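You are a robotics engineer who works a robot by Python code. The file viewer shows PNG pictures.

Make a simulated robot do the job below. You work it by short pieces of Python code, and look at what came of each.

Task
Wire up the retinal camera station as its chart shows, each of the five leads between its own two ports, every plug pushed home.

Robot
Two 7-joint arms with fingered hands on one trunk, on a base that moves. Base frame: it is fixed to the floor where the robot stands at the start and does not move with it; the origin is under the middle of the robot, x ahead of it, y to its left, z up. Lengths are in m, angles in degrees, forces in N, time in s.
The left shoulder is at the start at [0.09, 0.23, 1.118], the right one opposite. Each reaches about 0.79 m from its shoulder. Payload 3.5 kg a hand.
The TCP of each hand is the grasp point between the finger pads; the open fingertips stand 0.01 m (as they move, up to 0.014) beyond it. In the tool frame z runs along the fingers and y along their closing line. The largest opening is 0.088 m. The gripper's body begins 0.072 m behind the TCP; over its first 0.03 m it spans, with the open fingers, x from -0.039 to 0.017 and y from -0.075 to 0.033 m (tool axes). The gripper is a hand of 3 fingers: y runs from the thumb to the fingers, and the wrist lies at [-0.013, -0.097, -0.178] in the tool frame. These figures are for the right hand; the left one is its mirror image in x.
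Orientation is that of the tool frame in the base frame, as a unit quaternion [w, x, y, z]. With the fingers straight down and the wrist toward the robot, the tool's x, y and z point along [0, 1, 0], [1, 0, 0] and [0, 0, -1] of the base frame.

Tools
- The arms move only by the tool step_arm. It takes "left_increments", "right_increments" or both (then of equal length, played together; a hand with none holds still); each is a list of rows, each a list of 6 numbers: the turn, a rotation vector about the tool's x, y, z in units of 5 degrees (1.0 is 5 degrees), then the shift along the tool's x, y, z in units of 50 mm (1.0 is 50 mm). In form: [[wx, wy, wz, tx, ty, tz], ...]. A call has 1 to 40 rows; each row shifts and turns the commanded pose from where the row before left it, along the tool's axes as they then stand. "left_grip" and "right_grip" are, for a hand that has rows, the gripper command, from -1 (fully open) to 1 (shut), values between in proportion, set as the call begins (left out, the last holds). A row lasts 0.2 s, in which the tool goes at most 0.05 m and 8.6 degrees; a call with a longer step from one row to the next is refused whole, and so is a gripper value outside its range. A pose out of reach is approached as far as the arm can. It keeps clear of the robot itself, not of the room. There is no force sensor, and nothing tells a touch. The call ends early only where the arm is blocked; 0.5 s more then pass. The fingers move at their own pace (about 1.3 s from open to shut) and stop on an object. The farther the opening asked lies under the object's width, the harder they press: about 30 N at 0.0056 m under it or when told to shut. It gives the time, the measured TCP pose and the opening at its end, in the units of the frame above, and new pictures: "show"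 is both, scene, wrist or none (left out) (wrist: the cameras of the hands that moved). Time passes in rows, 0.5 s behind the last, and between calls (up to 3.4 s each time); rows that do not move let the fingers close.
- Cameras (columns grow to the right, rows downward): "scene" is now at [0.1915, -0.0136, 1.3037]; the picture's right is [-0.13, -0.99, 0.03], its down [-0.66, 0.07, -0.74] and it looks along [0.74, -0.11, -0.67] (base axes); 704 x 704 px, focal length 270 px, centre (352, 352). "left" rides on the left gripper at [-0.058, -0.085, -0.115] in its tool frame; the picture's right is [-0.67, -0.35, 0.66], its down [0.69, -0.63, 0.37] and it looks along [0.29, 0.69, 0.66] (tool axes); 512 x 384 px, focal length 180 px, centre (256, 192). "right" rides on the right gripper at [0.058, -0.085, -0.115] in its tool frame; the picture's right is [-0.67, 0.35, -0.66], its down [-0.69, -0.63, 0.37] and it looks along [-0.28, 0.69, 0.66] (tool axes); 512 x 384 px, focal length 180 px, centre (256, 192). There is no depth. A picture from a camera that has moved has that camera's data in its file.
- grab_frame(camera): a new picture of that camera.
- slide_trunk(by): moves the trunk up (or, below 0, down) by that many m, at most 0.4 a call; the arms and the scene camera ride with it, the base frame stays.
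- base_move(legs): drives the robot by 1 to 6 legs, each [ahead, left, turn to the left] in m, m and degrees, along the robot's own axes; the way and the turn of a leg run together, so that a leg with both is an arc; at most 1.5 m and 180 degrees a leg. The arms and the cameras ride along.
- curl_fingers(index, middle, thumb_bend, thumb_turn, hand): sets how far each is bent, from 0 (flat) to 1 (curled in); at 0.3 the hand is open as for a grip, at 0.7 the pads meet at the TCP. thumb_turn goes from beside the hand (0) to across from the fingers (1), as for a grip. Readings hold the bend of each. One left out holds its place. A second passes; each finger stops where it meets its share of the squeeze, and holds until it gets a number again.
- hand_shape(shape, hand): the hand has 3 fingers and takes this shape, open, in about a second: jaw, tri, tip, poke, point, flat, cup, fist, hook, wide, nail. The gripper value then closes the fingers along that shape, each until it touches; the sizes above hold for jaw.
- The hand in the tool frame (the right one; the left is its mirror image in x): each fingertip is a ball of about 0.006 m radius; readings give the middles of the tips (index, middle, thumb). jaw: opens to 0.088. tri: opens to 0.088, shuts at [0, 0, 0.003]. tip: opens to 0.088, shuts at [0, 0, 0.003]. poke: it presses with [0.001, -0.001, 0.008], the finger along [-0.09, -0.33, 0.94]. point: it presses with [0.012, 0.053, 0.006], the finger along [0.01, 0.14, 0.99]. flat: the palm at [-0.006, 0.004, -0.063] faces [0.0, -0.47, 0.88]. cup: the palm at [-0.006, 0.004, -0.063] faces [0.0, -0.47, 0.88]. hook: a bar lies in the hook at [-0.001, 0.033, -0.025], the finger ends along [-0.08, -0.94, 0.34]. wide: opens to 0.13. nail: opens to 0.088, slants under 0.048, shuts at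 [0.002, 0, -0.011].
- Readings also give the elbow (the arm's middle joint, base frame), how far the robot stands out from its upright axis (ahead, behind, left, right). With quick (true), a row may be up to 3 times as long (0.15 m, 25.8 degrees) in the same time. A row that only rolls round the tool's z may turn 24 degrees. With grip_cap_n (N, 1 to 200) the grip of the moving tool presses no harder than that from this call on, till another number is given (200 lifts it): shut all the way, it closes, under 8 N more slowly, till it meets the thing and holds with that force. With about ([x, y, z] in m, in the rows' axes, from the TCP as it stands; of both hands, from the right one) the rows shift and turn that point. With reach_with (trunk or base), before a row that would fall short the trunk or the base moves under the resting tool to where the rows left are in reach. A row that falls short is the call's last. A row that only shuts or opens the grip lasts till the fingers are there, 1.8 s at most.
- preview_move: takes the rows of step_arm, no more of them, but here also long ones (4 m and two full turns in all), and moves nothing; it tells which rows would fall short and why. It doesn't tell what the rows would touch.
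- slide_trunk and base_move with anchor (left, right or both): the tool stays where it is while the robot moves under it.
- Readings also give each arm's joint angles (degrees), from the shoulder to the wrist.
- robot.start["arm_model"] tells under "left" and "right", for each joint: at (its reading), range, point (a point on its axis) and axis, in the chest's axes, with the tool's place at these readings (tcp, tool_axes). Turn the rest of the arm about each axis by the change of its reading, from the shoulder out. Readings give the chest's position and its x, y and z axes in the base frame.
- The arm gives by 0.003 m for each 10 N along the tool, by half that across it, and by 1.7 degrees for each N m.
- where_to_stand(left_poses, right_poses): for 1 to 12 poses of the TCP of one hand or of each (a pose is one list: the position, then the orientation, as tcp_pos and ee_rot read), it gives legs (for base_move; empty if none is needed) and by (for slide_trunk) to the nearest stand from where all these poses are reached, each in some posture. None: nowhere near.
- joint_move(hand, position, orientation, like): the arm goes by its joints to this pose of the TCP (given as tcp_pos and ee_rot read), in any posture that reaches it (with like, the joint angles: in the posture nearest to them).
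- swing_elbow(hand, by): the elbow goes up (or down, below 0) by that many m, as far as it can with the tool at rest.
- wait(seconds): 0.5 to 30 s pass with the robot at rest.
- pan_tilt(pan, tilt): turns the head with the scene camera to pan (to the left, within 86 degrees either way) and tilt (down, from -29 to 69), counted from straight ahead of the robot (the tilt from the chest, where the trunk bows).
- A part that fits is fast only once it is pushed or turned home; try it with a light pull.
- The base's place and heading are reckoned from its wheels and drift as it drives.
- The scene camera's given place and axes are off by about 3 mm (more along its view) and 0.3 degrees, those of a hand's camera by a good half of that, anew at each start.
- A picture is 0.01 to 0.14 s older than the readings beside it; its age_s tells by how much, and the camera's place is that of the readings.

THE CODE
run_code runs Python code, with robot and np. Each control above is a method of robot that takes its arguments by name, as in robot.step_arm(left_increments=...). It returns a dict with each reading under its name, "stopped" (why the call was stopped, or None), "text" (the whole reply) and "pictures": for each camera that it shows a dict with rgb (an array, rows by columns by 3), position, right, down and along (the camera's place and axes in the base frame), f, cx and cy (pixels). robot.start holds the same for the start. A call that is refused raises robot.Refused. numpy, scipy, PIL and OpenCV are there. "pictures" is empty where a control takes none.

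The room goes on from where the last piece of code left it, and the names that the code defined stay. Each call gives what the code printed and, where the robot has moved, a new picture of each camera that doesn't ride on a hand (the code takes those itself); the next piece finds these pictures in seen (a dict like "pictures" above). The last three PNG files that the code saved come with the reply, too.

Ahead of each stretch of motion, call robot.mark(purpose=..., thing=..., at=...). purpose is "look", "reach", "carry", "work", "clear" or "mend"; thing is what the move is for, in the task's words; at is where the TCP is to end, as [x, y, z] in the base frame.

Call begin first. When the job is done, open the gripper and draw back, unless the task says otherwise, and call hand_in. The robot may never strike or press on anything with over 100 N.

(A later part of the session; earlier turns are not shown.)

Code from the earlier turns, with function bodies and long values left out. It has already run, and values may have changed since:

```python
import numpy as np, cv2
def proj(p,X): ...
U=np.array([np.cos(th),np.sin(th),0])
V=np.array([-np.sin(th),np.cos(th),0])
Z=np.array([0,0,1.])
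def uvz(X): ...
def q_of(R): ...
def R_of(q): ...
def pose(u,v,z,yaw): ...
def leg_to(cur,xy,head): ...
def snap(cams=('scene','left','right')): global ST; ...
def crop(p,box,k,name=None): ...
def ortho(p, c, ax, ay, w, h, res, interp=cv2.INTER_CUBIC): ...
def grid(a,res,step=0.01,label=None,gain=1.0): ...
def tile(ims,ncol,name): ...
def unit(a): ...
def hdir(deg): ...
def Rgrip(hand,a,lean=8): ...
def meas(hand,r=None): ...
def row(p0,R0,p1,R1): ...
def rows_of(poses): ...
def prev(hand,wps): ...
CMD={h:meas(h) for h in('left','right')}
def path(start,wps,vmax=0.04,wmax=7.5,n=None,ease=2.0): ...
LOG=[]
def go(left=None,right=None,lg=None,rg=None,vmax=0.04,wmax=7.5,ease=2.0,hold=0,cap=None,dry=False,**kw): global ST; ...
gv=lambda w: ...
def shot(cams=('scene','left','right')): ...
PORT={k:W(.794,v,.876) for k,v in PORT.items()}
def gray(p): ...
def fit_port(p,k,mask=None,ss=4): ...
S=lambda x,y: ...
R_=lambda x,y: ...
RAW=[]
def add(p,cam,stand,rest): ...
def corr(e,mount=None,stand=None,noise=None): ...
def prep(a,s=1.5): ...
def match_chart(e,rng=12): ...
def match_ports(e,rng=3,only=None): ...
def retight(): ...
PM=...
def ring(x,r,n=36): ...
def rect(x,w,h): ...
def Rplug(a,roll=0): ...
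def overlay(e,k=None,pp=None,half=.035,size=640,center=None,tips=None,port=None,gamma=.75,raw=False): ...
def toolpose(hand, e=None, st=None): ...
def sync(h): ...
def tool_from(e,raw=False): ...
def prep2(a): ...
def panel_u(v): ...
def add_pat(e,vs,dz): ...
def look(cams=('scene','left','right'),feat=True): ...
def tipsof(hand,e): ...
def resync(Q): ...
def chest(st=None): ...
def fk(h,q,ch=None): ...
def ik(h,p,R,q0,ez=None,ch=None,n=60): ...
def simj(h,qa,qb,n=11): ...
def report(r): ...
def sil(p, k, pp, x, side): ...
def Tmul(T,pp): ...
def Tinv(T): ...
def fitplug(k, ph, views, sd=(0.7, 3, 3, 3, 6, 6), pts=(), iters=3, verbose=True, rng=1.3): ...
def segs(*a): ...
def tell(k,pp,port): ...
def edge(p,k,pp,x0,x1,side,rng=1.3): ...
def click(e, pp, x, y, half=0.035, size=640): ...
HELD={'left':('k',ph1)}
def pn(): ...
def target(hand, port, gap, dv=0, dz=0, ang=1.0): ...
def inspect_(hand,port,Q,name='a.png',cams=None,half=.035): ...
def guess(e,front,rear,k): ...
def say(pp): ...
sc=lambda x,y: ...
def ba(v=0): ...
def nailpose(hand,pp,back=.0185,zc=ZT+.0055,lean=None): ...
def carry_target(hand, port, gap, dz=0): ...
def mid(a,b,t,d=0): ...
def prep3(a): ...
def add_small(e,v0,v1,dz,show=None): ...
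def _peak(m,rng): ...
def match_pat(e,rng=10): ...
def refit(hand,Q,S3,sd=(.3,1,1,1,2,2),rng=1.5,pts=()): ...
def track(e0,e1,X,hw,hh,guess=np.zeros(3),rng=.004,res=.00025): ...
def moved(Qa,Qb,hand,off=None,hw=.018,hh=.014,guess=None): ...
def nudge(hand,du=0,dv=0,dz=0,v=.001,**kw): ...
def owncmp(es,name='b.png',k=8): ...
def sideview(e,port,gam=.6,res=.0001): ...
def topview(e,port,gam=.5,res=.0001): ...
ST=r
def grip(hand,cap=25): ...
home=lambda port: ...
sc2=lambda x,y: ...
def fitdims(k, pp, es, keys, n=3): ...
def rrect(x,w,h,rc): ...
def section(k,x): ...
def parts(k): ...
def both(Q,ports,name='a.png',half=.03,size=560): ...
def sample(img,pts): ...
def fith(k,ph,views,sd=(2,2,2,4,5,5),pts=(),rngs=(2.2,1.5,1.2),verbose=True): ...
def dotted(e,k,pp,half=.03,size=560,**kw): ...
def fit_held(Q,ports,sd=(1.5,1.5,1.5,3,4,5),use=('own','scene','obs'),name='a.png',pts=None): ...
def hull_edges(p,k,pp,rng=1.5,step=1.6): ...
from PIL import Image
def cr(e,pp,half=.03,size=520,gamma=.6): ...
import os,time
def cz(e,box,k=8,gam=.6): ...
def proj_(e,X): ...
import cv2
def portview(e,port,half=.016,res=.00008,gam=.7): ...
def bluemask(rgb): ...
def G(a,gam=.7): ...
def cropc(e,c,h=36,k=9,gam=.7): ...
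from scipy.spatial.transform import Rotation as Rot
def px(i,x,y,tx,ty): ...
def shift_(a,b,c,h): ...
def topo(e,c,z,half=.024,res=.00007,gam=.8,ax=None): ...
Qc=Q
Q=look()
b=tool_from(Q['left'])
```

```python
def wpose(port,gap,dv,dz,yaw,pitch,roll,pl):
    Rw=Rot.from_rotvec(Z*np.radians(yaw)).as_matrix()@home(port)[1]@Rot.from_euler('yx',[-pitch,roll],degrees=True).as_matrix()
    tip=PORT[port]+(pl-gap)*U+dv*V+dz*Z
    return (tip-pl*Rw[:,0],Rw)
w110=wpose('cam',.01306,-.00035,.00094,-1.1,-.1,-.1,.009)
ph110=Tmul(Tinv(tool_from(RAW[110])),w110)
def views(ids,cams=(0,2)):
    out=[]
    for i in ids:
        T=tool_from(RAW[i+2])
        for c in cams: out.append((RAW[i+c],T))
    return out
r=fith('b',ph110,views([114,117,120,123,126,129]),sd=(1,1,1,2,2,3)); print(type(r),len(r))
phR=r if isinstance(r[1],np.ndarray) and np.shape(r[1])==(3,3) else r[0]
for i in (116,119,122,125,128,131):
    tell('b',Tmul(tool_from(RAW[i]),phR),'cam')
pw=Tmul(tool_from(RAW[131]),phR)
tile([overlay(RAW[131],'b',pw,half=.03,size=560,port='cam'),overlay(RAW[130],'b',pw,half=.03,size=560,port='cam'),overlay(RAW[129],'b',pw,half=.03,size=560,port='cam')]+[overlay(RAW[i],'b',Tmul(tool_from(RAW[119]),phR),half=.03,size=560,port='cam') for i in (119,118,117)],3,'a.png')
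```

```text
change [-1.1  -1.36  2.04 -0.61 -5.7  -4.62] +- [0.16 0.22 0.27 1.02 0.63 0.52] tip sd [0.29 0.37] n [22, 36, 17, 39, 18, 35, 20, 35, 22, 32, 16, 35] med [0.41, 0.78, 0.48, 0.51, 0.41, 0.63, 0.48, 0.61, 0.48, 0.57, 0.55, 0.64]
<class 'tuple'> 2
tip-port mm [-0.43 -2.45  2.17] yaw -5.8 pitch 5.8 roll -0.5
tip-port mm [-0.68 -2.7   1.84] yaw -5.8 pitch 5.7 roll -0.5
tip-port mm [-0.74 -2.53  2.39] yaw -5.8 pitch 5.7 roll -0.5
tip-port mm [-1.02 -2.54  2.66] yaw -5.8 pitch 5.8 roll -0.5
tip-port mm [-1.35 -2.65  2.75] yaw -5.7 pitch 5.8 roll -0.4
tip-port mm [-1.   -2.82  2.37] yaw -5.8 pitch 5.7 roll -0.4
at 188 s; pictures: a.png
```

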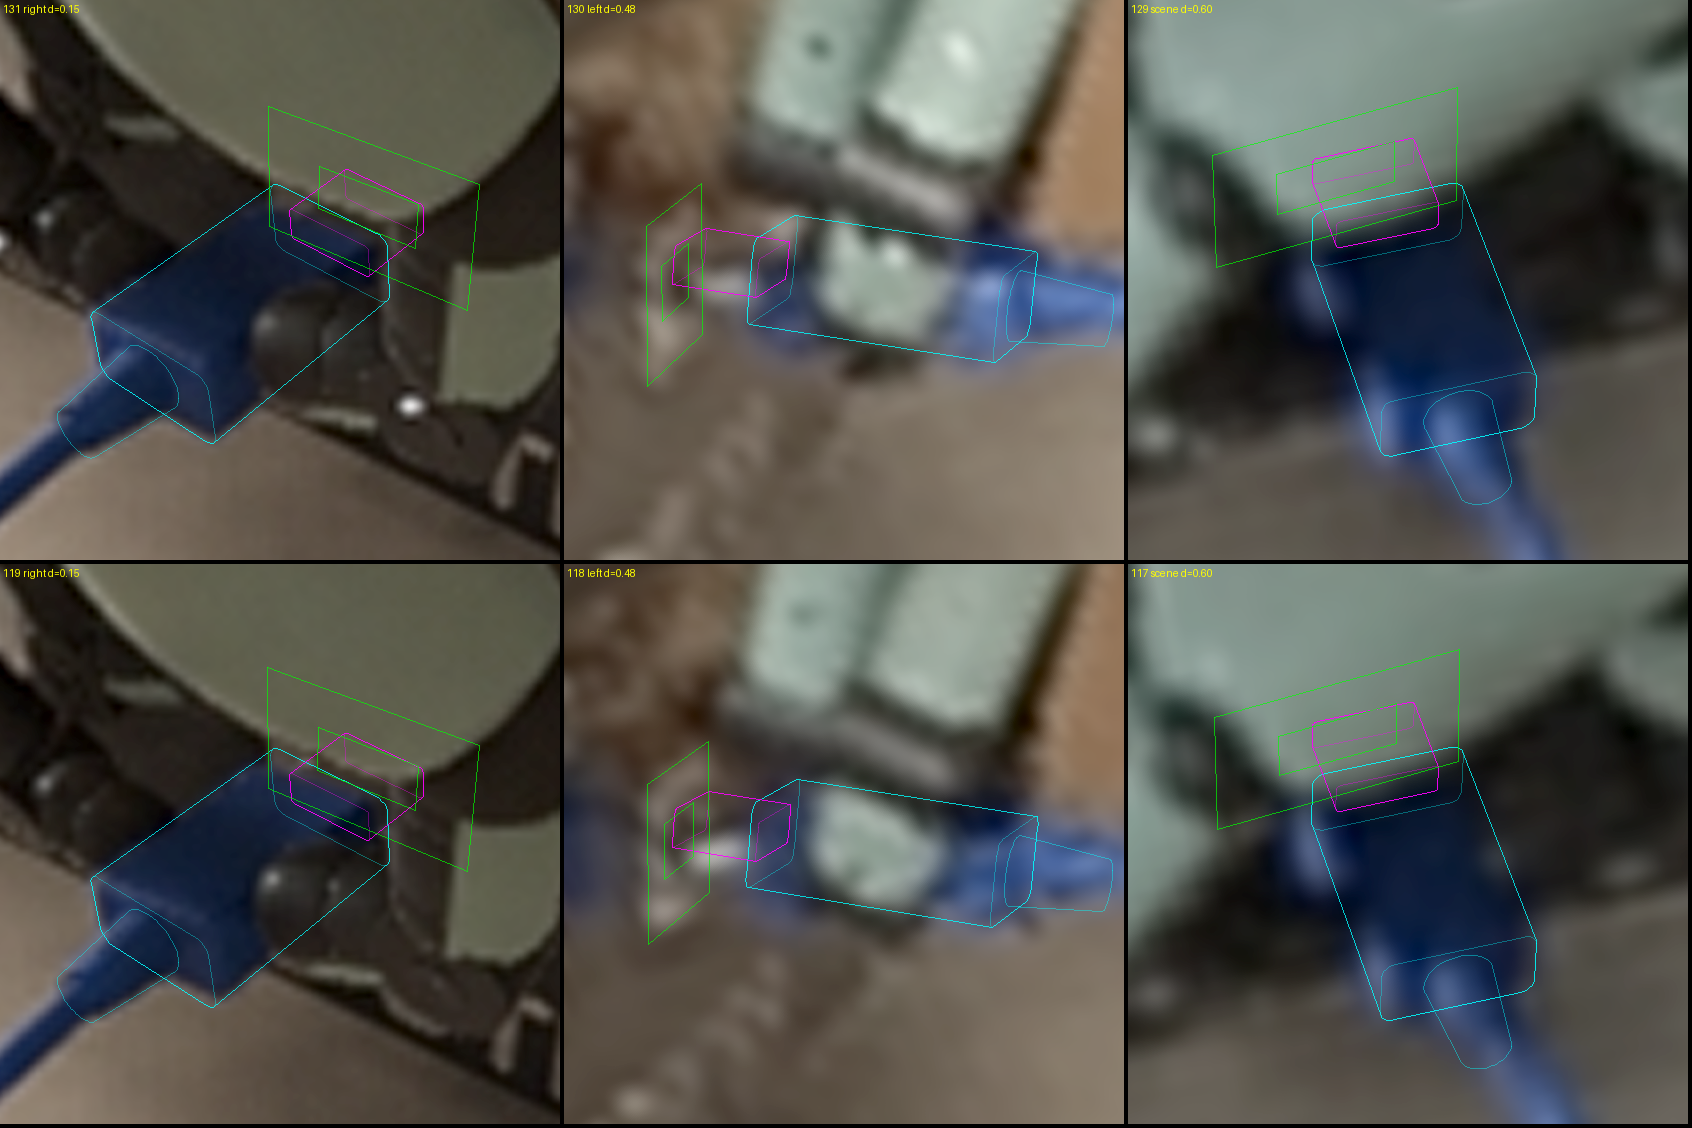

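```python
def big(e,c,h=24,k=16,gam=.55):
    a=e['raw']['rgb'][c[1]-h:c[1]+h,c[0]-h:c[0]+h]
    a=np.array(G(cv2.resize(a,None,fx=k,fy=k,interpolation=cv2.INTER_CUBIC),gam))
    return Image.fromarray(a)
def drawmodel(im,e,k,pp,c,h=24,kk=16,col=(255,255,0)):
    from PIL import ImageDraw
    im=im.copy(); d=ImageDraw.Draw(im); p=corr(e); m=PM[k]
    def q(X):
        x=proj(p,pp[0]+pp[1]@np.array(X)); return tuple((x-np.array([c[0]-h,c[1]-h])+PXO)*kk)
    L,w,hh=m['L'],m['w']/2,m['h']/2
    for a in ([0,-L]):
        d.line([q([a,w,hh]),q([a,-w,hh]),q([a,-w,-hh]),q([a,w,-hh]),q([a,w,hh])],fill=col)
    for y in (w,-w):
        for z in (hh,-hh): d.line([q([0,y,z]),q([-L,y,z])],fill=col)
    d.line([q([-L,0,0]),q([-L-.03,0,0])],fill=(255,0,0))
    return im
PXO=0.0
c=(253,215)
tile([big(RAW[110],c),big(RAW[119],c),drawmodel(big(RAW[110],c),RAW[110],'b',w110,c),drawmodel(big(RAW[119],c),RAW[119],'b',Tmul(tool_from(RAW[119]),phR),c)],2,'b.png')
```

```text
at 188 s; pictures: b.png
```

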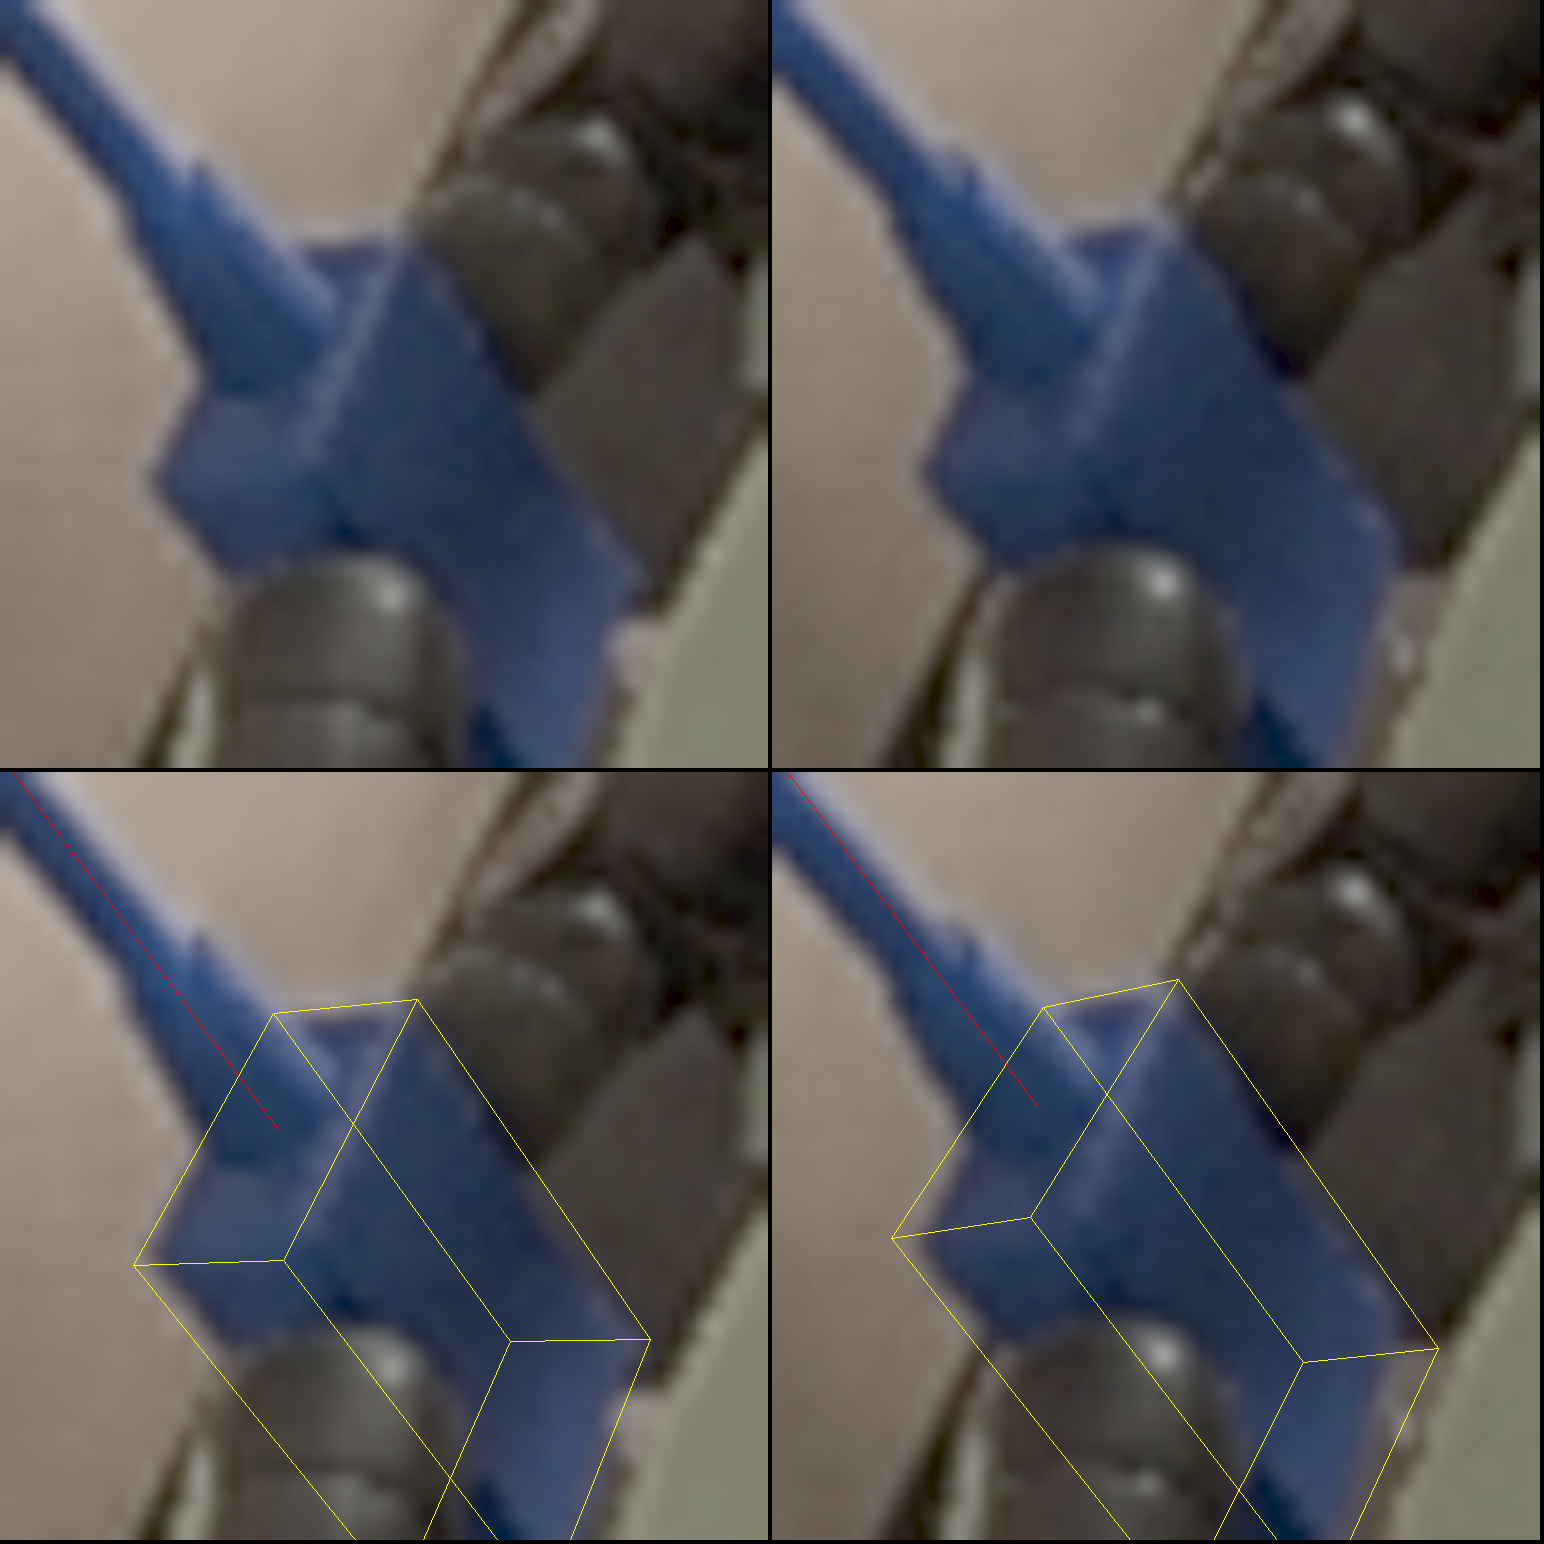

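```python
c=(253,215)
def pxb(x,y): return np.array([c[0]-24+x/16,c[1]-24+y/16])
m=PM['b'];L,w,hh=m['L'],m['w']/2,m['h']/2
feat=[([-L,-w,-hh],(150,487),(147,472)),([-L,w,hh],(405,238),(393,215)),([-L-.01,.001,.0025],(198,172),(190,155)),([-L,-w,hh],(305,455),(305,440)),([0,w,hh],(643,575),(630,547)),([0,0,hh],(603,680),(594,657))]
T119=tool_from(RAW[119]); pts=[]
for X,a,b in feat:
    X=np.array(X); q=proj(corr(RAW[110]),w110[0]+w110[1]@X)+pxb(*b)-pxb(*a); pts.append((RAW[119],T119,X,q,.3))
# observer and scene: shifts read from the rectified views
def shifted(e0,e1,X,d,sg):
    Xw=w110[0]+w110[1]@np.array(X)+d; return (e1,tool_from(RAW[116]),np.array(X),proj(corr(e1),Xw),sg)
pts+=[shifted(RAW[109],RAW[115],[.005,0,0],.0040*U-.0017*Z,.2),shifted(RAW[109],RAW[115],[-L-.005,0,0],.0040*U-.0025*Z,.2),
      shifted(RAW[108],RAW[114],[-L-.005,0,0],.0040*U-.0025*Z+.0007*V,.2),shifted(RAW[108],RAW[114],[-.003,0,0],.0040*U-.0018*Z-.0005*V,.35)]
phR=fith('b',ph110,[],sd=(1,1,1,2,2,3),pts=pts,rngs=(1,))
for i in (116,119,131): tell('b',Tmul(tool_from(RAW[i]),phR),'cam')
pw=Tmul(tool_from(RAW[131]),phR)
tile([overlay(RAW[131],'b',pw,half=.03,size=560,port='cam'),overlay(RAW[130],'b',pw,half=.03,size=560,port='cam'),overlay(RAW[129],'b',pw,half=.03,size=560,port='cam')]+[overlay(RAW[i],'b',Tmul(tool_from(RAW[119]),phR),half=.03,size=560,port='cam') for i in (119,118,117)],3,'a.png')
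```

```text
change [-0.67  0.85 -0.37 -1.9  -0.01  0.58] +- [0.2  0.3  0.3  1.16 0.59 0.58] tip sd [0.37 0.38] n [] med []
tip-port mm [ 0.13  0.59 -1.18] yaw -0.6 pitch 0.0 roll -2.0
tip-port mm [-0.11  0.34 -1.51] yaw -0.6 pitch 0.0 roll -2.0
tip-port mm [-0.43  0.23 -0.97] yaw -0.6 pitch 0.0 roll -2.0
at 188 s; pictures: a.png
```

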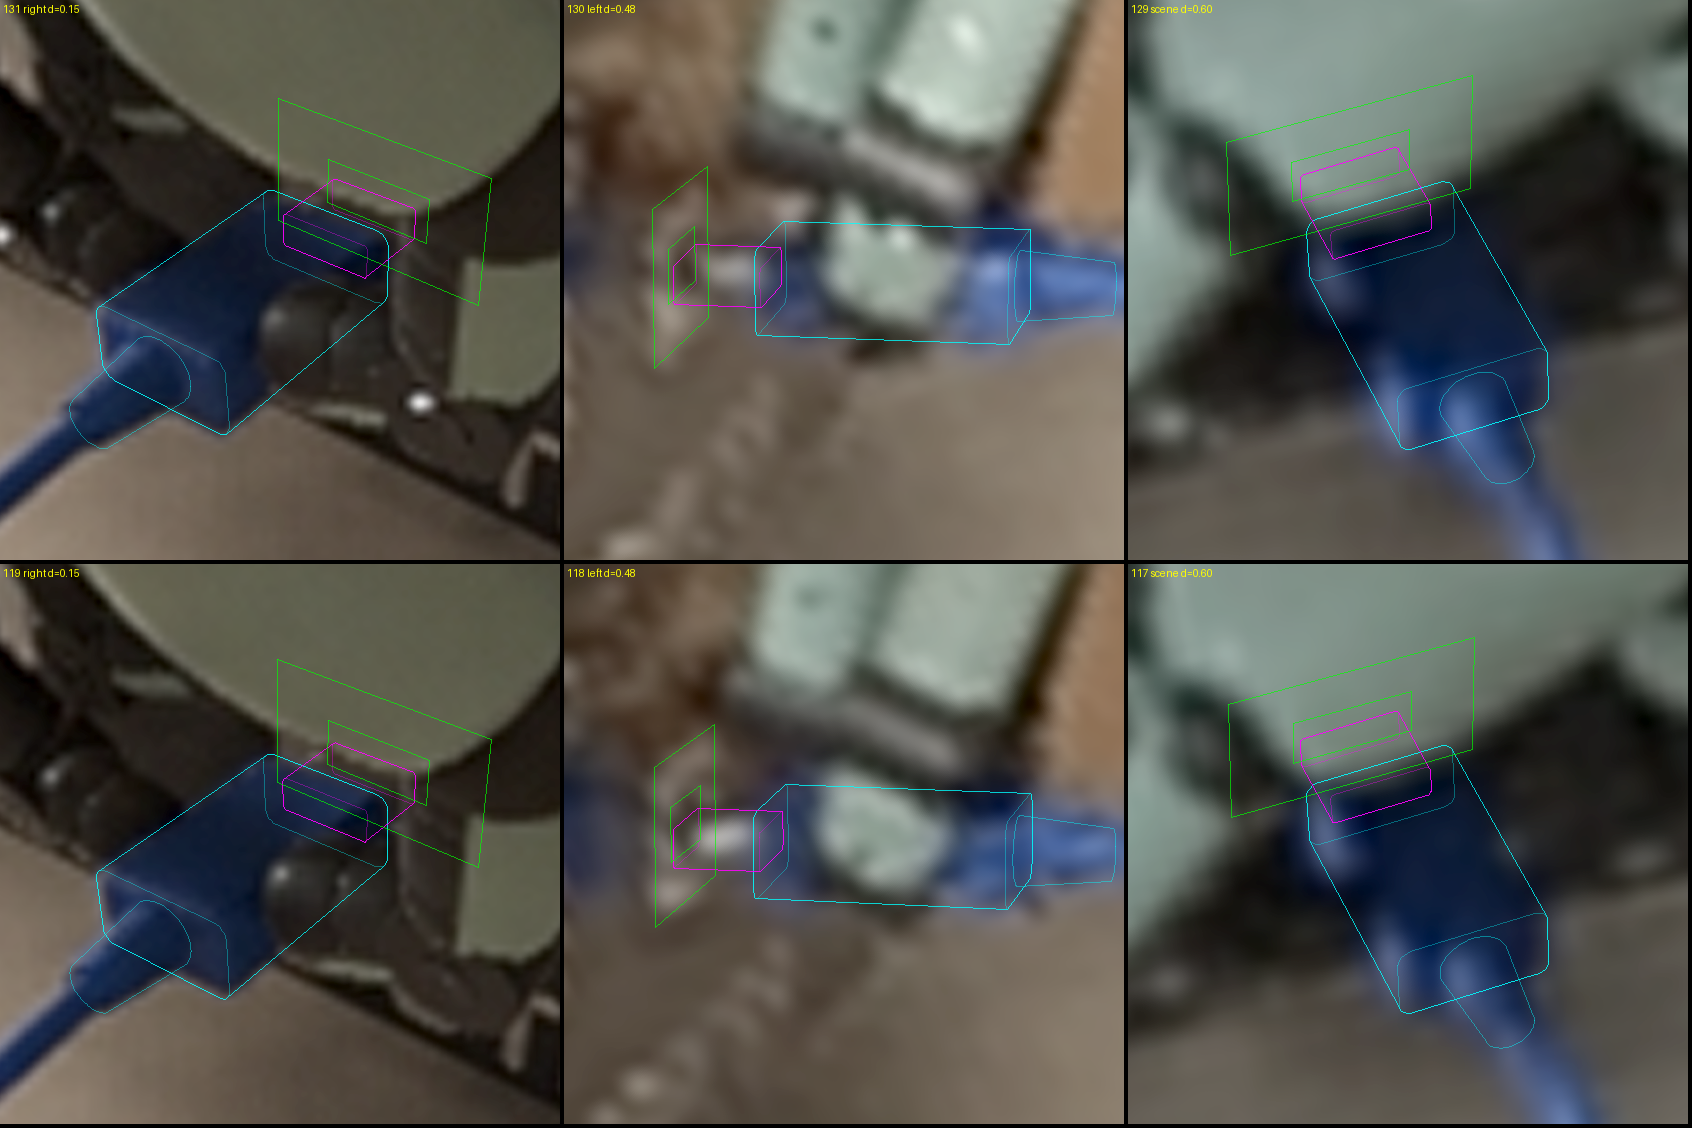

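```python
HELD['right']=('b',phR)
keepL=CMD['left']; resync(Q); CMD['left']=keepL
def about(T,X,rv):
    Rr=Rot.from_rotvec(np.radians(rv)).as_matrix(); return (X+Rr@(T[0]-X),Rr@T[1])
t0=target('right','cam',.0098,dv=0,dz=-.0001,ang=1)
t0=about(t0,PORT['cam'],Z*2.5)
t1=(t0[0]+.0032*U,t0[1])
pl_,Rl=CMD['left']
robot.mark(purpose="work",thing="blue plugs into CAMERA DATA and COMPUTER CAMERA",at=[float(x) for x in t1[0]])
go(left=[(pl_+.002*U,Rl)],right=[t0,t1],vmax=.001,wmax=1)
Qc=Q
Q=look(); ba(3); fit_held(Q,{'left':'data'})
for h in ('left','right'):
    b=tool_from(Q[h]); print(h,'cmd-now',np.round((uvz(CMD[h][0])-uvz(b[0]))*1000,2))
pw=Tmul(tool_from(Q['right']),phR); tell('b',pw,'cam')
tile([overlay(Q[c_],'b',pw,half=.03,size=560,port='cam') for c_ in ('right','left','scene')],3,'b.png')
tile([sideview(Qc['right'],'data'),sideview(Qc['left'],'cam'),sideview(Q['right'],'data'),sideview(Q['left'],'cam')],2,'c.png')
```

```text
left cmd moved by [-1.9 -0.8  0.2] [ 0.09 -0.12 -0.1 ]
right cmd moved by [-0.5 -0.3  0.1] [0.06 0.02 0.03]
left uvz [ 0.7782 -0.2246  0.8736] err [-2.4 -0.3  1.2] rot [-0.1 -0.2 -0.1] w 0.0115 q [ 85  66 -78  85 138 -56 -59]
right uvz [ 0.7685 -0.5978  0.8739] err [-1.1  1.9 -0.6] rot [-0.2 -0.  -0.4] w 0.0119 q [ 82  67 -72  93 124 -54 -45]
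t 190.5 stopped None
132 scene 48 0 ['lampin(0.2,0.2)', 'trigout(-0.0,0.1)', 'printer(0.2,0.1)']
133 left 8 5 ['printer(-0.8,0.9)']
134 right 3 2 ['data(5.4,-2.9)']
132 s60 scene 51 rms 0.04 [ 0.   0.  -0.  -0.1  0.   0. ]
133 s60 left 14 rms 0.02 [-0.   0.5 -0.6  1.1 -1.  -0.4]
134 s60 right 5 rms 0.05 [-0.6 -0.8  0.7  0.7 -0.3  0.4]
change [ 0.6   0.61 -0.08  2.1   0.01  1.39] +- [0.3  0.37 0.41 1.48 0.9  0.83] tip sd [0.47 0.52] n [44, 22, 0] med [0.45, 0.53, 0]
left tip-port mm [9.77 1.98 1.65] yaw 3.0 pitch 3.2 roll -0.4
left cmd-now [ 3.18  0.54 -0.48]
right cmd-now [ 0.21 -1.73  0.45]
tip-port mm [ 2.64  1.62 -0.65] yaw 2.1 pitch -0.1 roll -0.1
at 191 s; pictures: scene, a.png, b.png, c.png
```

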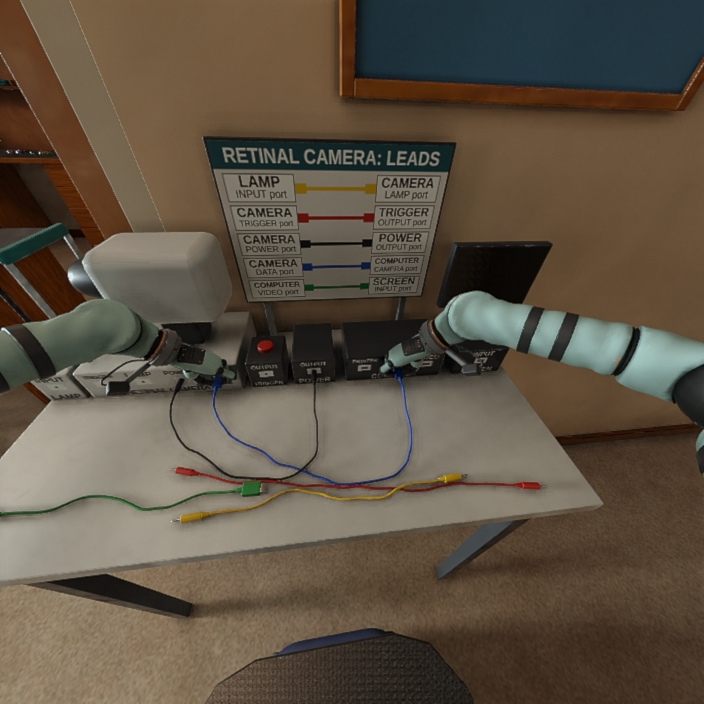

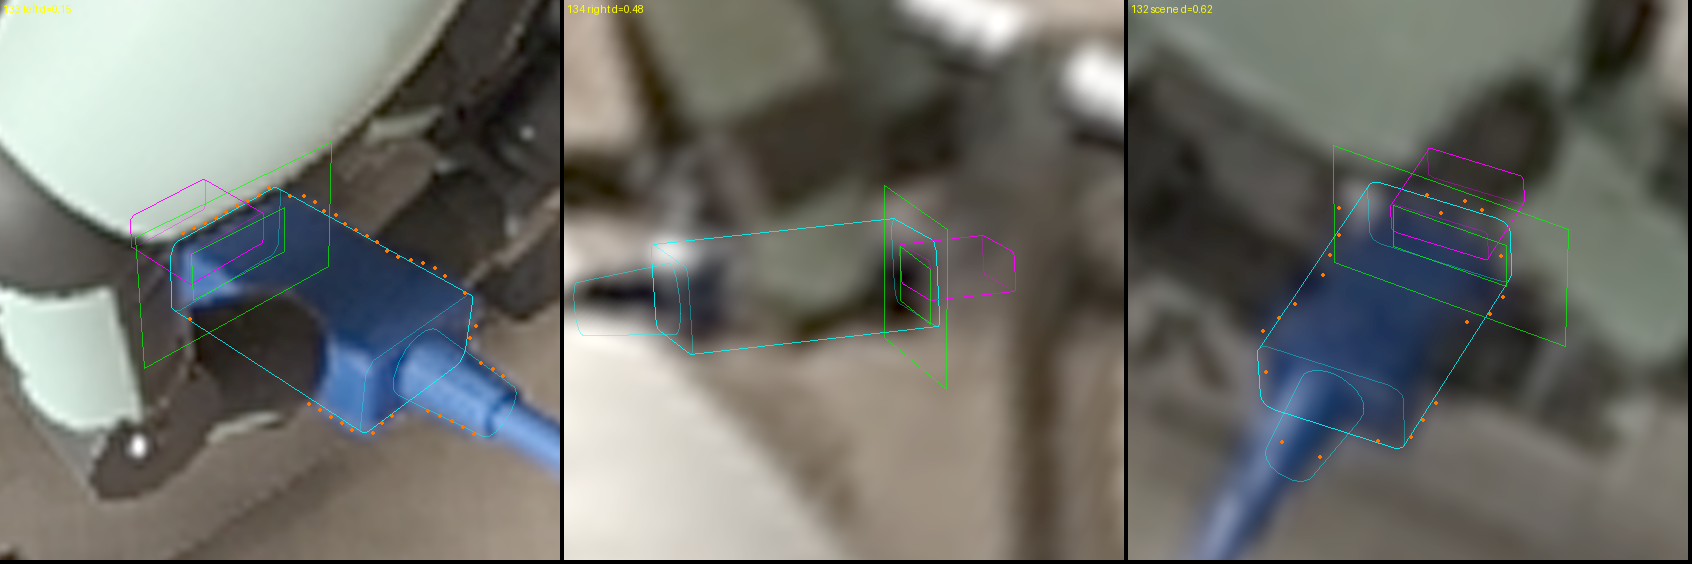

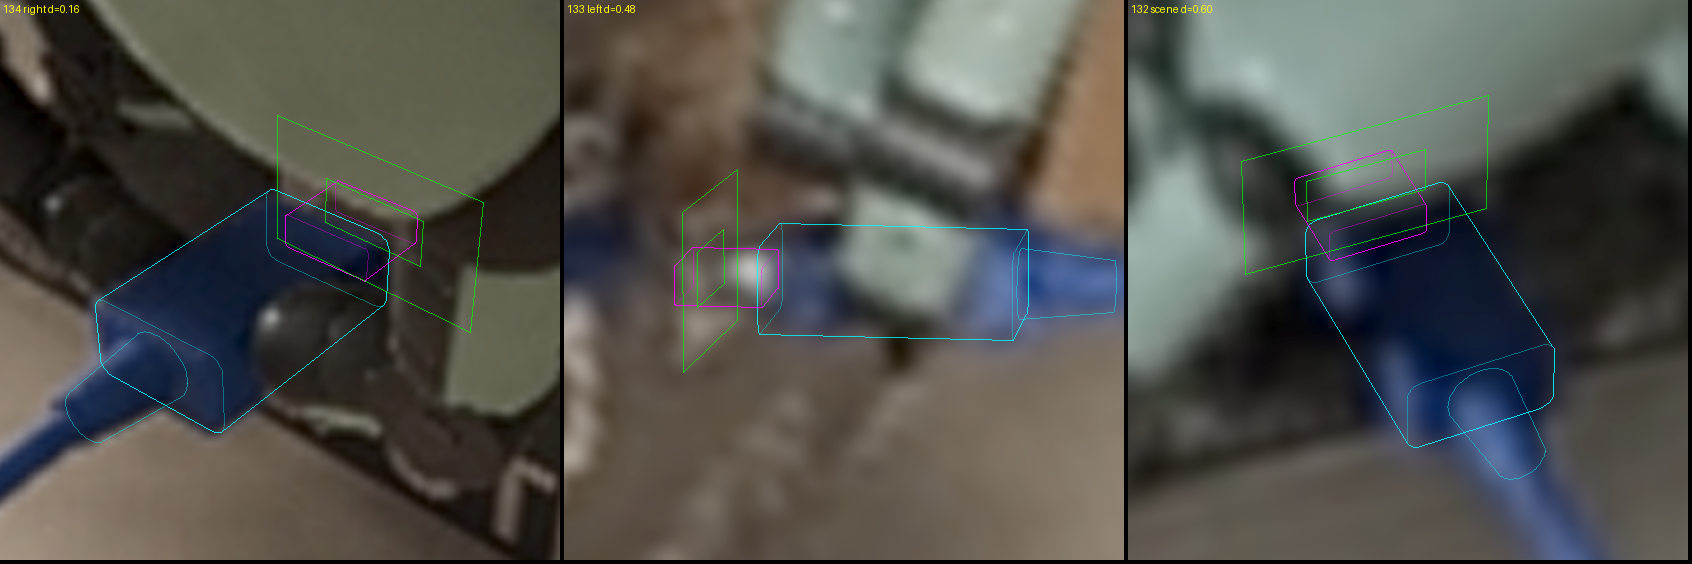

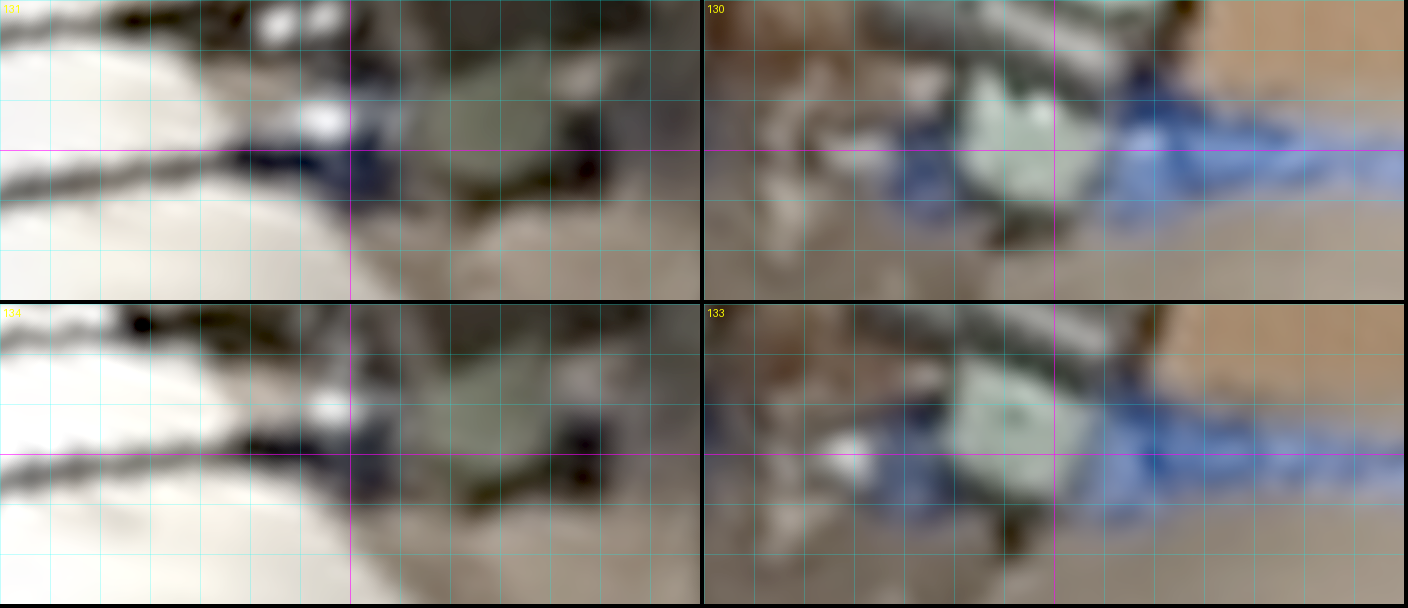

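```python
c=(253,215)
tile([big(RAW[131],c,24,14),big(RAW[134],c,24,14),topview(RAW[129],'cam'),topview(RAW[132],'cam'),topview(RAW[108],'cam'),topview(RAW[111],'cam')],2,'b.png')
moved(Qc,Q,'right',off=[0,-.01,-.10],hw=.035,hh=.03)
print(ST['right_fingertips'],LOG[-2]['right_fingertips'])
```

```text
left ncc 0.914 [-2.97 -0.51]
scene ncc 0.937 [ 1.92 -3.17]
hand moved [ 3.3  -3.55  0.47] by own camera [3.02 0.6  0.44]
[[0.0036, 0.0113, -0.011], [-0.006, -0.0011, -0.0496], [0.0034, -0.0136, -0.0111]] [[0.0036, 0.0113, -0.011], [-0.006, -0.0011, -0.0496], [0.0022, -0.0136, -0.011]]
at 191 s; pictures: none, as the robot has not moved
```

```python
tile([big(RAW[131],c,24,14),big(RAW[134],c,24,14)],2,'a.png')
tile([topview(RAW[129],'cam'),topview(RAW[132],'cam'),topview(RAW[108],'cam'),topview(RAW[111],'cam')],2,'c.png')
print(os.path.getmtime('b.png')-time.time(), Image.open('b.png').size)
```

```text
-8.769875288009644 (1408, 2028)
at 191 s; pictures: a.png, c.png
```

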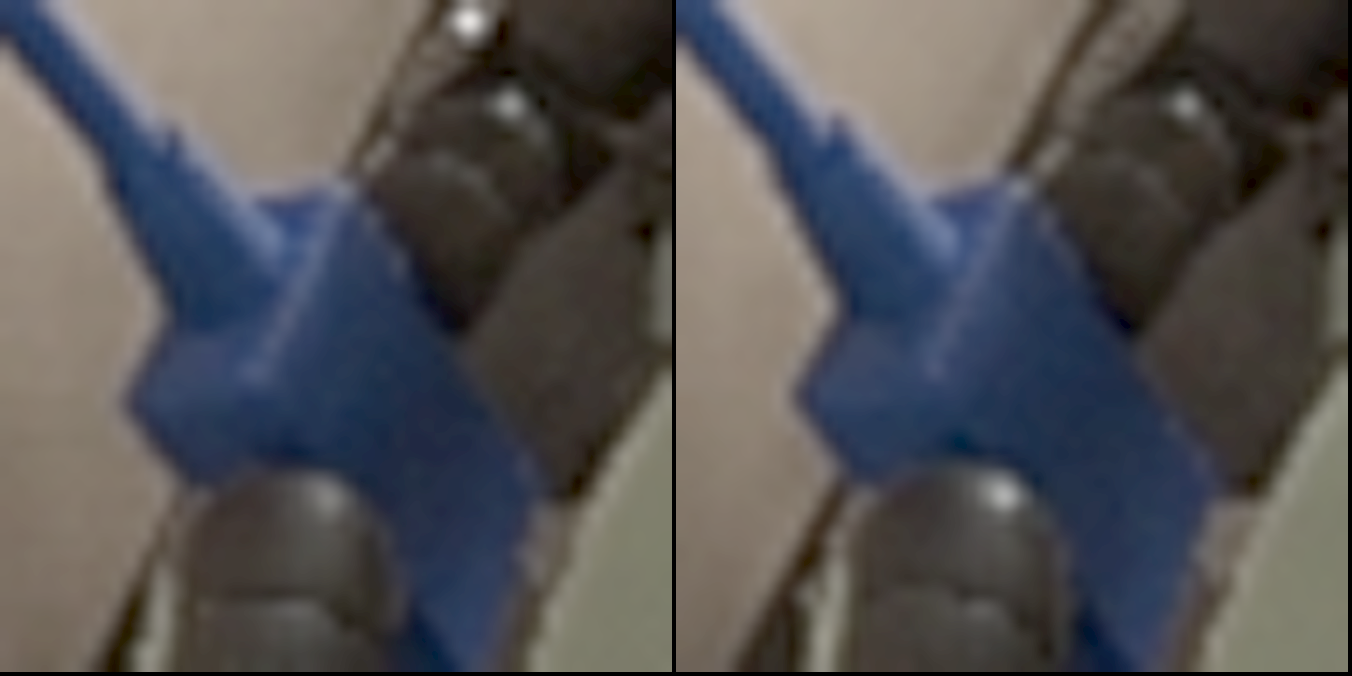

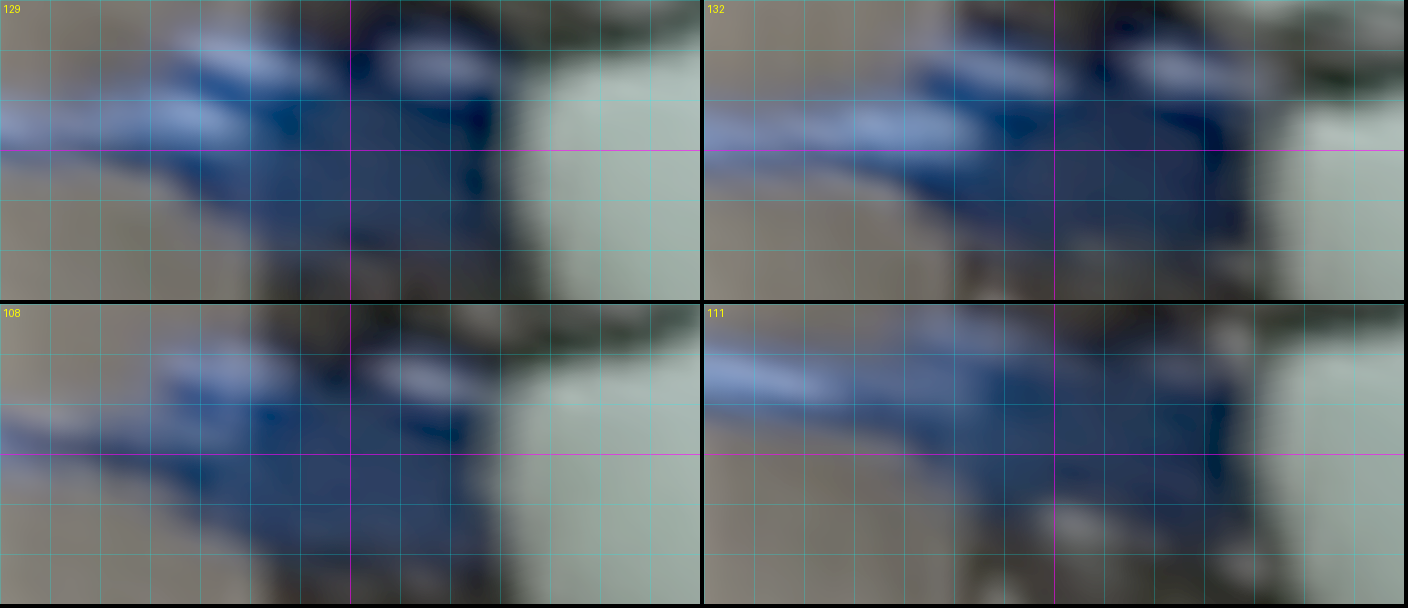

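```python
robot.mark(purpose="work",thing="blue plug into COMPUTER CAMERA",at=[float(x) for x in CMD['right'][0]+.0045*U])
nudge('right',.0045,dv=-.0005,v=.0012)
Qc=Q
Q=look(); ba(3)
b=tool_from(Q['right']); print('cmd-now',np.round((uvz(CMD['right'][0])-uvz(b[0]))*1000,2)); print(ST['right_fingertips'])
tile([big(Qc['right'],c,24,14),big(Q['right'],c,24,14)],2,'a.png')
tile([sideview(Qc['left'],'cam'),topview(Qc['scene'],'cam'),sideview(Q['left'],'cam'),topview(Q['scene'],'cam')],2,'c.png')
```

```text
left uvz [ 0.7781 -0.2245  0.8737] err [-2.5 -0.2  1.3] rot [-0.1 -0.2  0. ] w 0.0114 q [ 85  66 -78  85 138 -56 -59]
right uvz [ 0.7714 -0.5967  0.8745] err [-2.8  3.5  0. ] rot [-0.1 -0.1 -0. ] w 0.011 q [ 82  66 -72  92 124 -55 -46]
t 191.8 stopped None
135 scene 48 0 ['lampin(0.2,-0.1)', 'trigout(-0.0,0.0)', 'printer(0.0,-0.0)']
136 left 8 5 []
137 right 3 2 ['data(9.1,-2.8)', 'trigout(0.9,0.2)', 'video(0.0,-0.7)']
135 s61 scene 51 rms 0.03 [-0.  -0.   0.  -0.  -0.1 -0. ]
136 s61 left 13 rms 0.02 [ 0.   0.6 -0.6  1.1 -0.8 -0.4]
137 s61 right 7 rms 0.03 [ 0.5  0.2  0.2 -1.4 -1.   0.8]
cmd-now [ 1.96 -2.72 -0.38]
[[0.002, 0.0116, -0.0116], [-0.006, -0.0011, -0.0496], [0.0043, -0.0131, -0.0125]]
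at 192 s; pictures: scene, a.png, c.png
```

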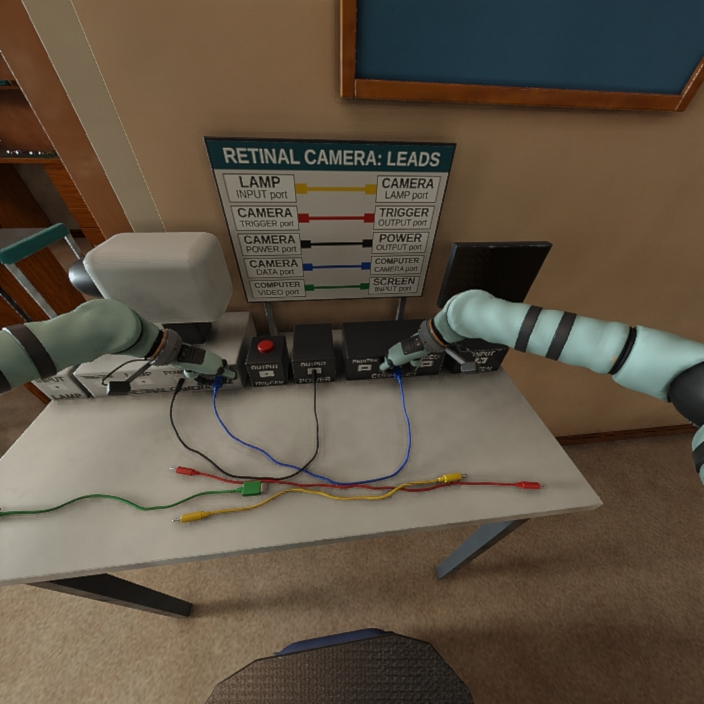

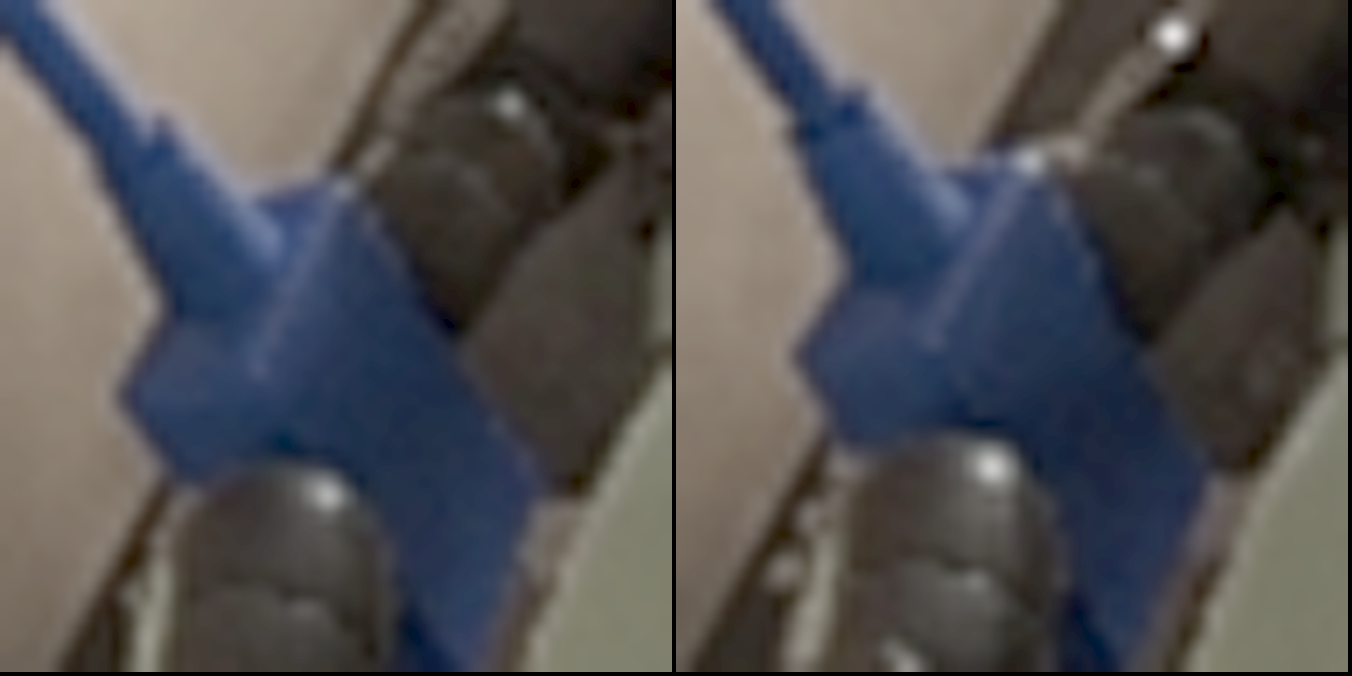

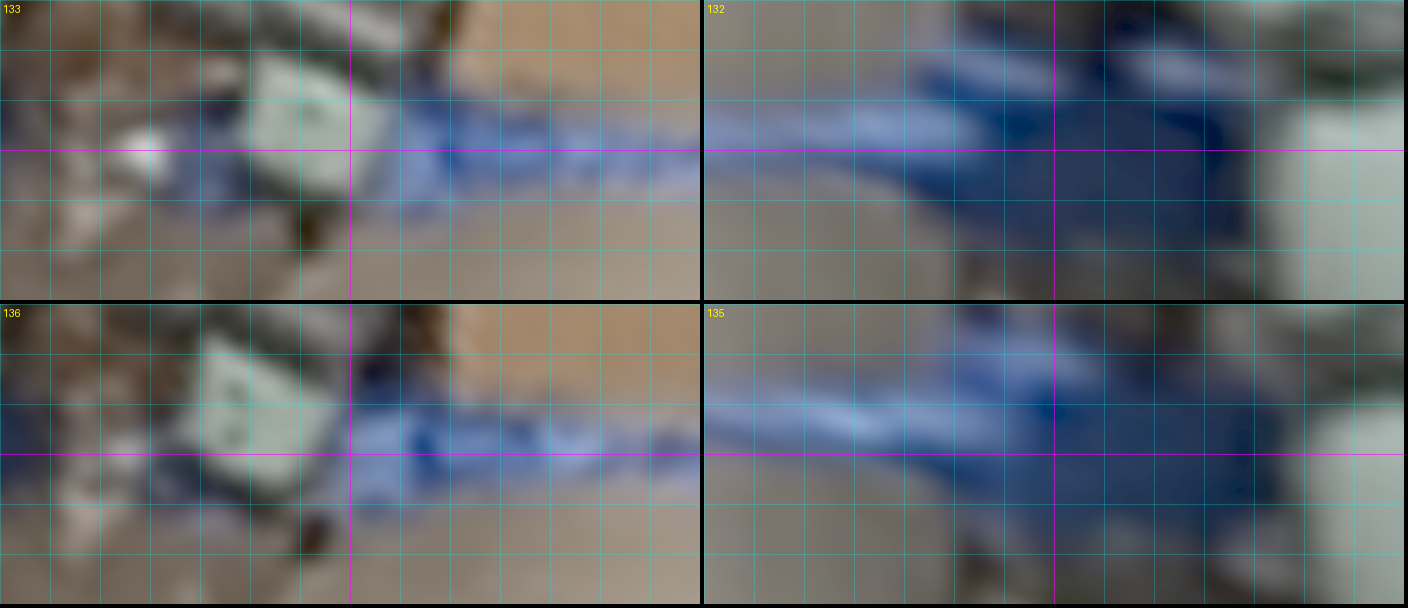

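```python
p,Rr=CMD['right']
Rt=[(p-.0022*V+.0005*U,Rr),(p-.0026*V+.0025*U,Rr)]
robot.mark(purpose="work",thing="blue plug into COMPUTER CAMERA",at=[float(x) for x in Rt[-1][0]])
go(right=Rt,vmax=.001,ease=0)
Qc=Q
Q=look(); ba(3)
b=tool_from(Q['right']); print('cmd-now',np.round((uvz(CMD['right'][0])-uvz(b[0]))*1000,2)); print(ST['right_fingertips'])
tile([big(Qc['right'],c,24,14),big(Q['right'],c,24,14)],2,'a.png')
tile([sideview(Qc['left'],'cam'),topview(Qc['scene'],'cam'),sideview(Q['left'],'cam'),topview(Q['scene'],'cam')],2,'c.png')
```

```text
left uvz [ 0.778  -0.2246  0.8737] err [-2.6 -0.3  1.3] rot [-0.1 -0.2  0. ] w 0.0114 q [ 85  66 -78  85 138 -56 -59]
right uvz [ 0.7727 -0.5985  0.8752] err [-4.   4.3  0.7] rot [-0.  -0.1  0.1] w 0.0109 q [ 82  66 -72  91 125 -55 -46]
t 193.1 stopped None
138 scene 48 0 ['lampin(0.1,-0.1)', 'trigout(-0.1,0.1)', 'printer(-0.1,0.0)']
139 left 8 5 []
140 right 4 2 ['data(6.4,-2.6)', 'video(0.5,-0.2)']
138 s62 scene 51 rms 0.03 [ 0.  0. -0. -0. -0. -0.]
139 s62 left 13 rms 0.02 [-0.   0.5 -0.6  1.  -0.8 -0.4]
140 s62 right 7 rms 0.03 [-0.2 -0.6  0.3 -0.2 -0.8  0.9]
cmd-now [ 2.83 -3.91 -0.41]
[[0.002, 0.0116, -0.0116], [-0.006, -0.0011, -0.0496], [0.0043, -0.0131, -0.0125]]
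at 193 s; pictures: scene, a.png, c.png
```

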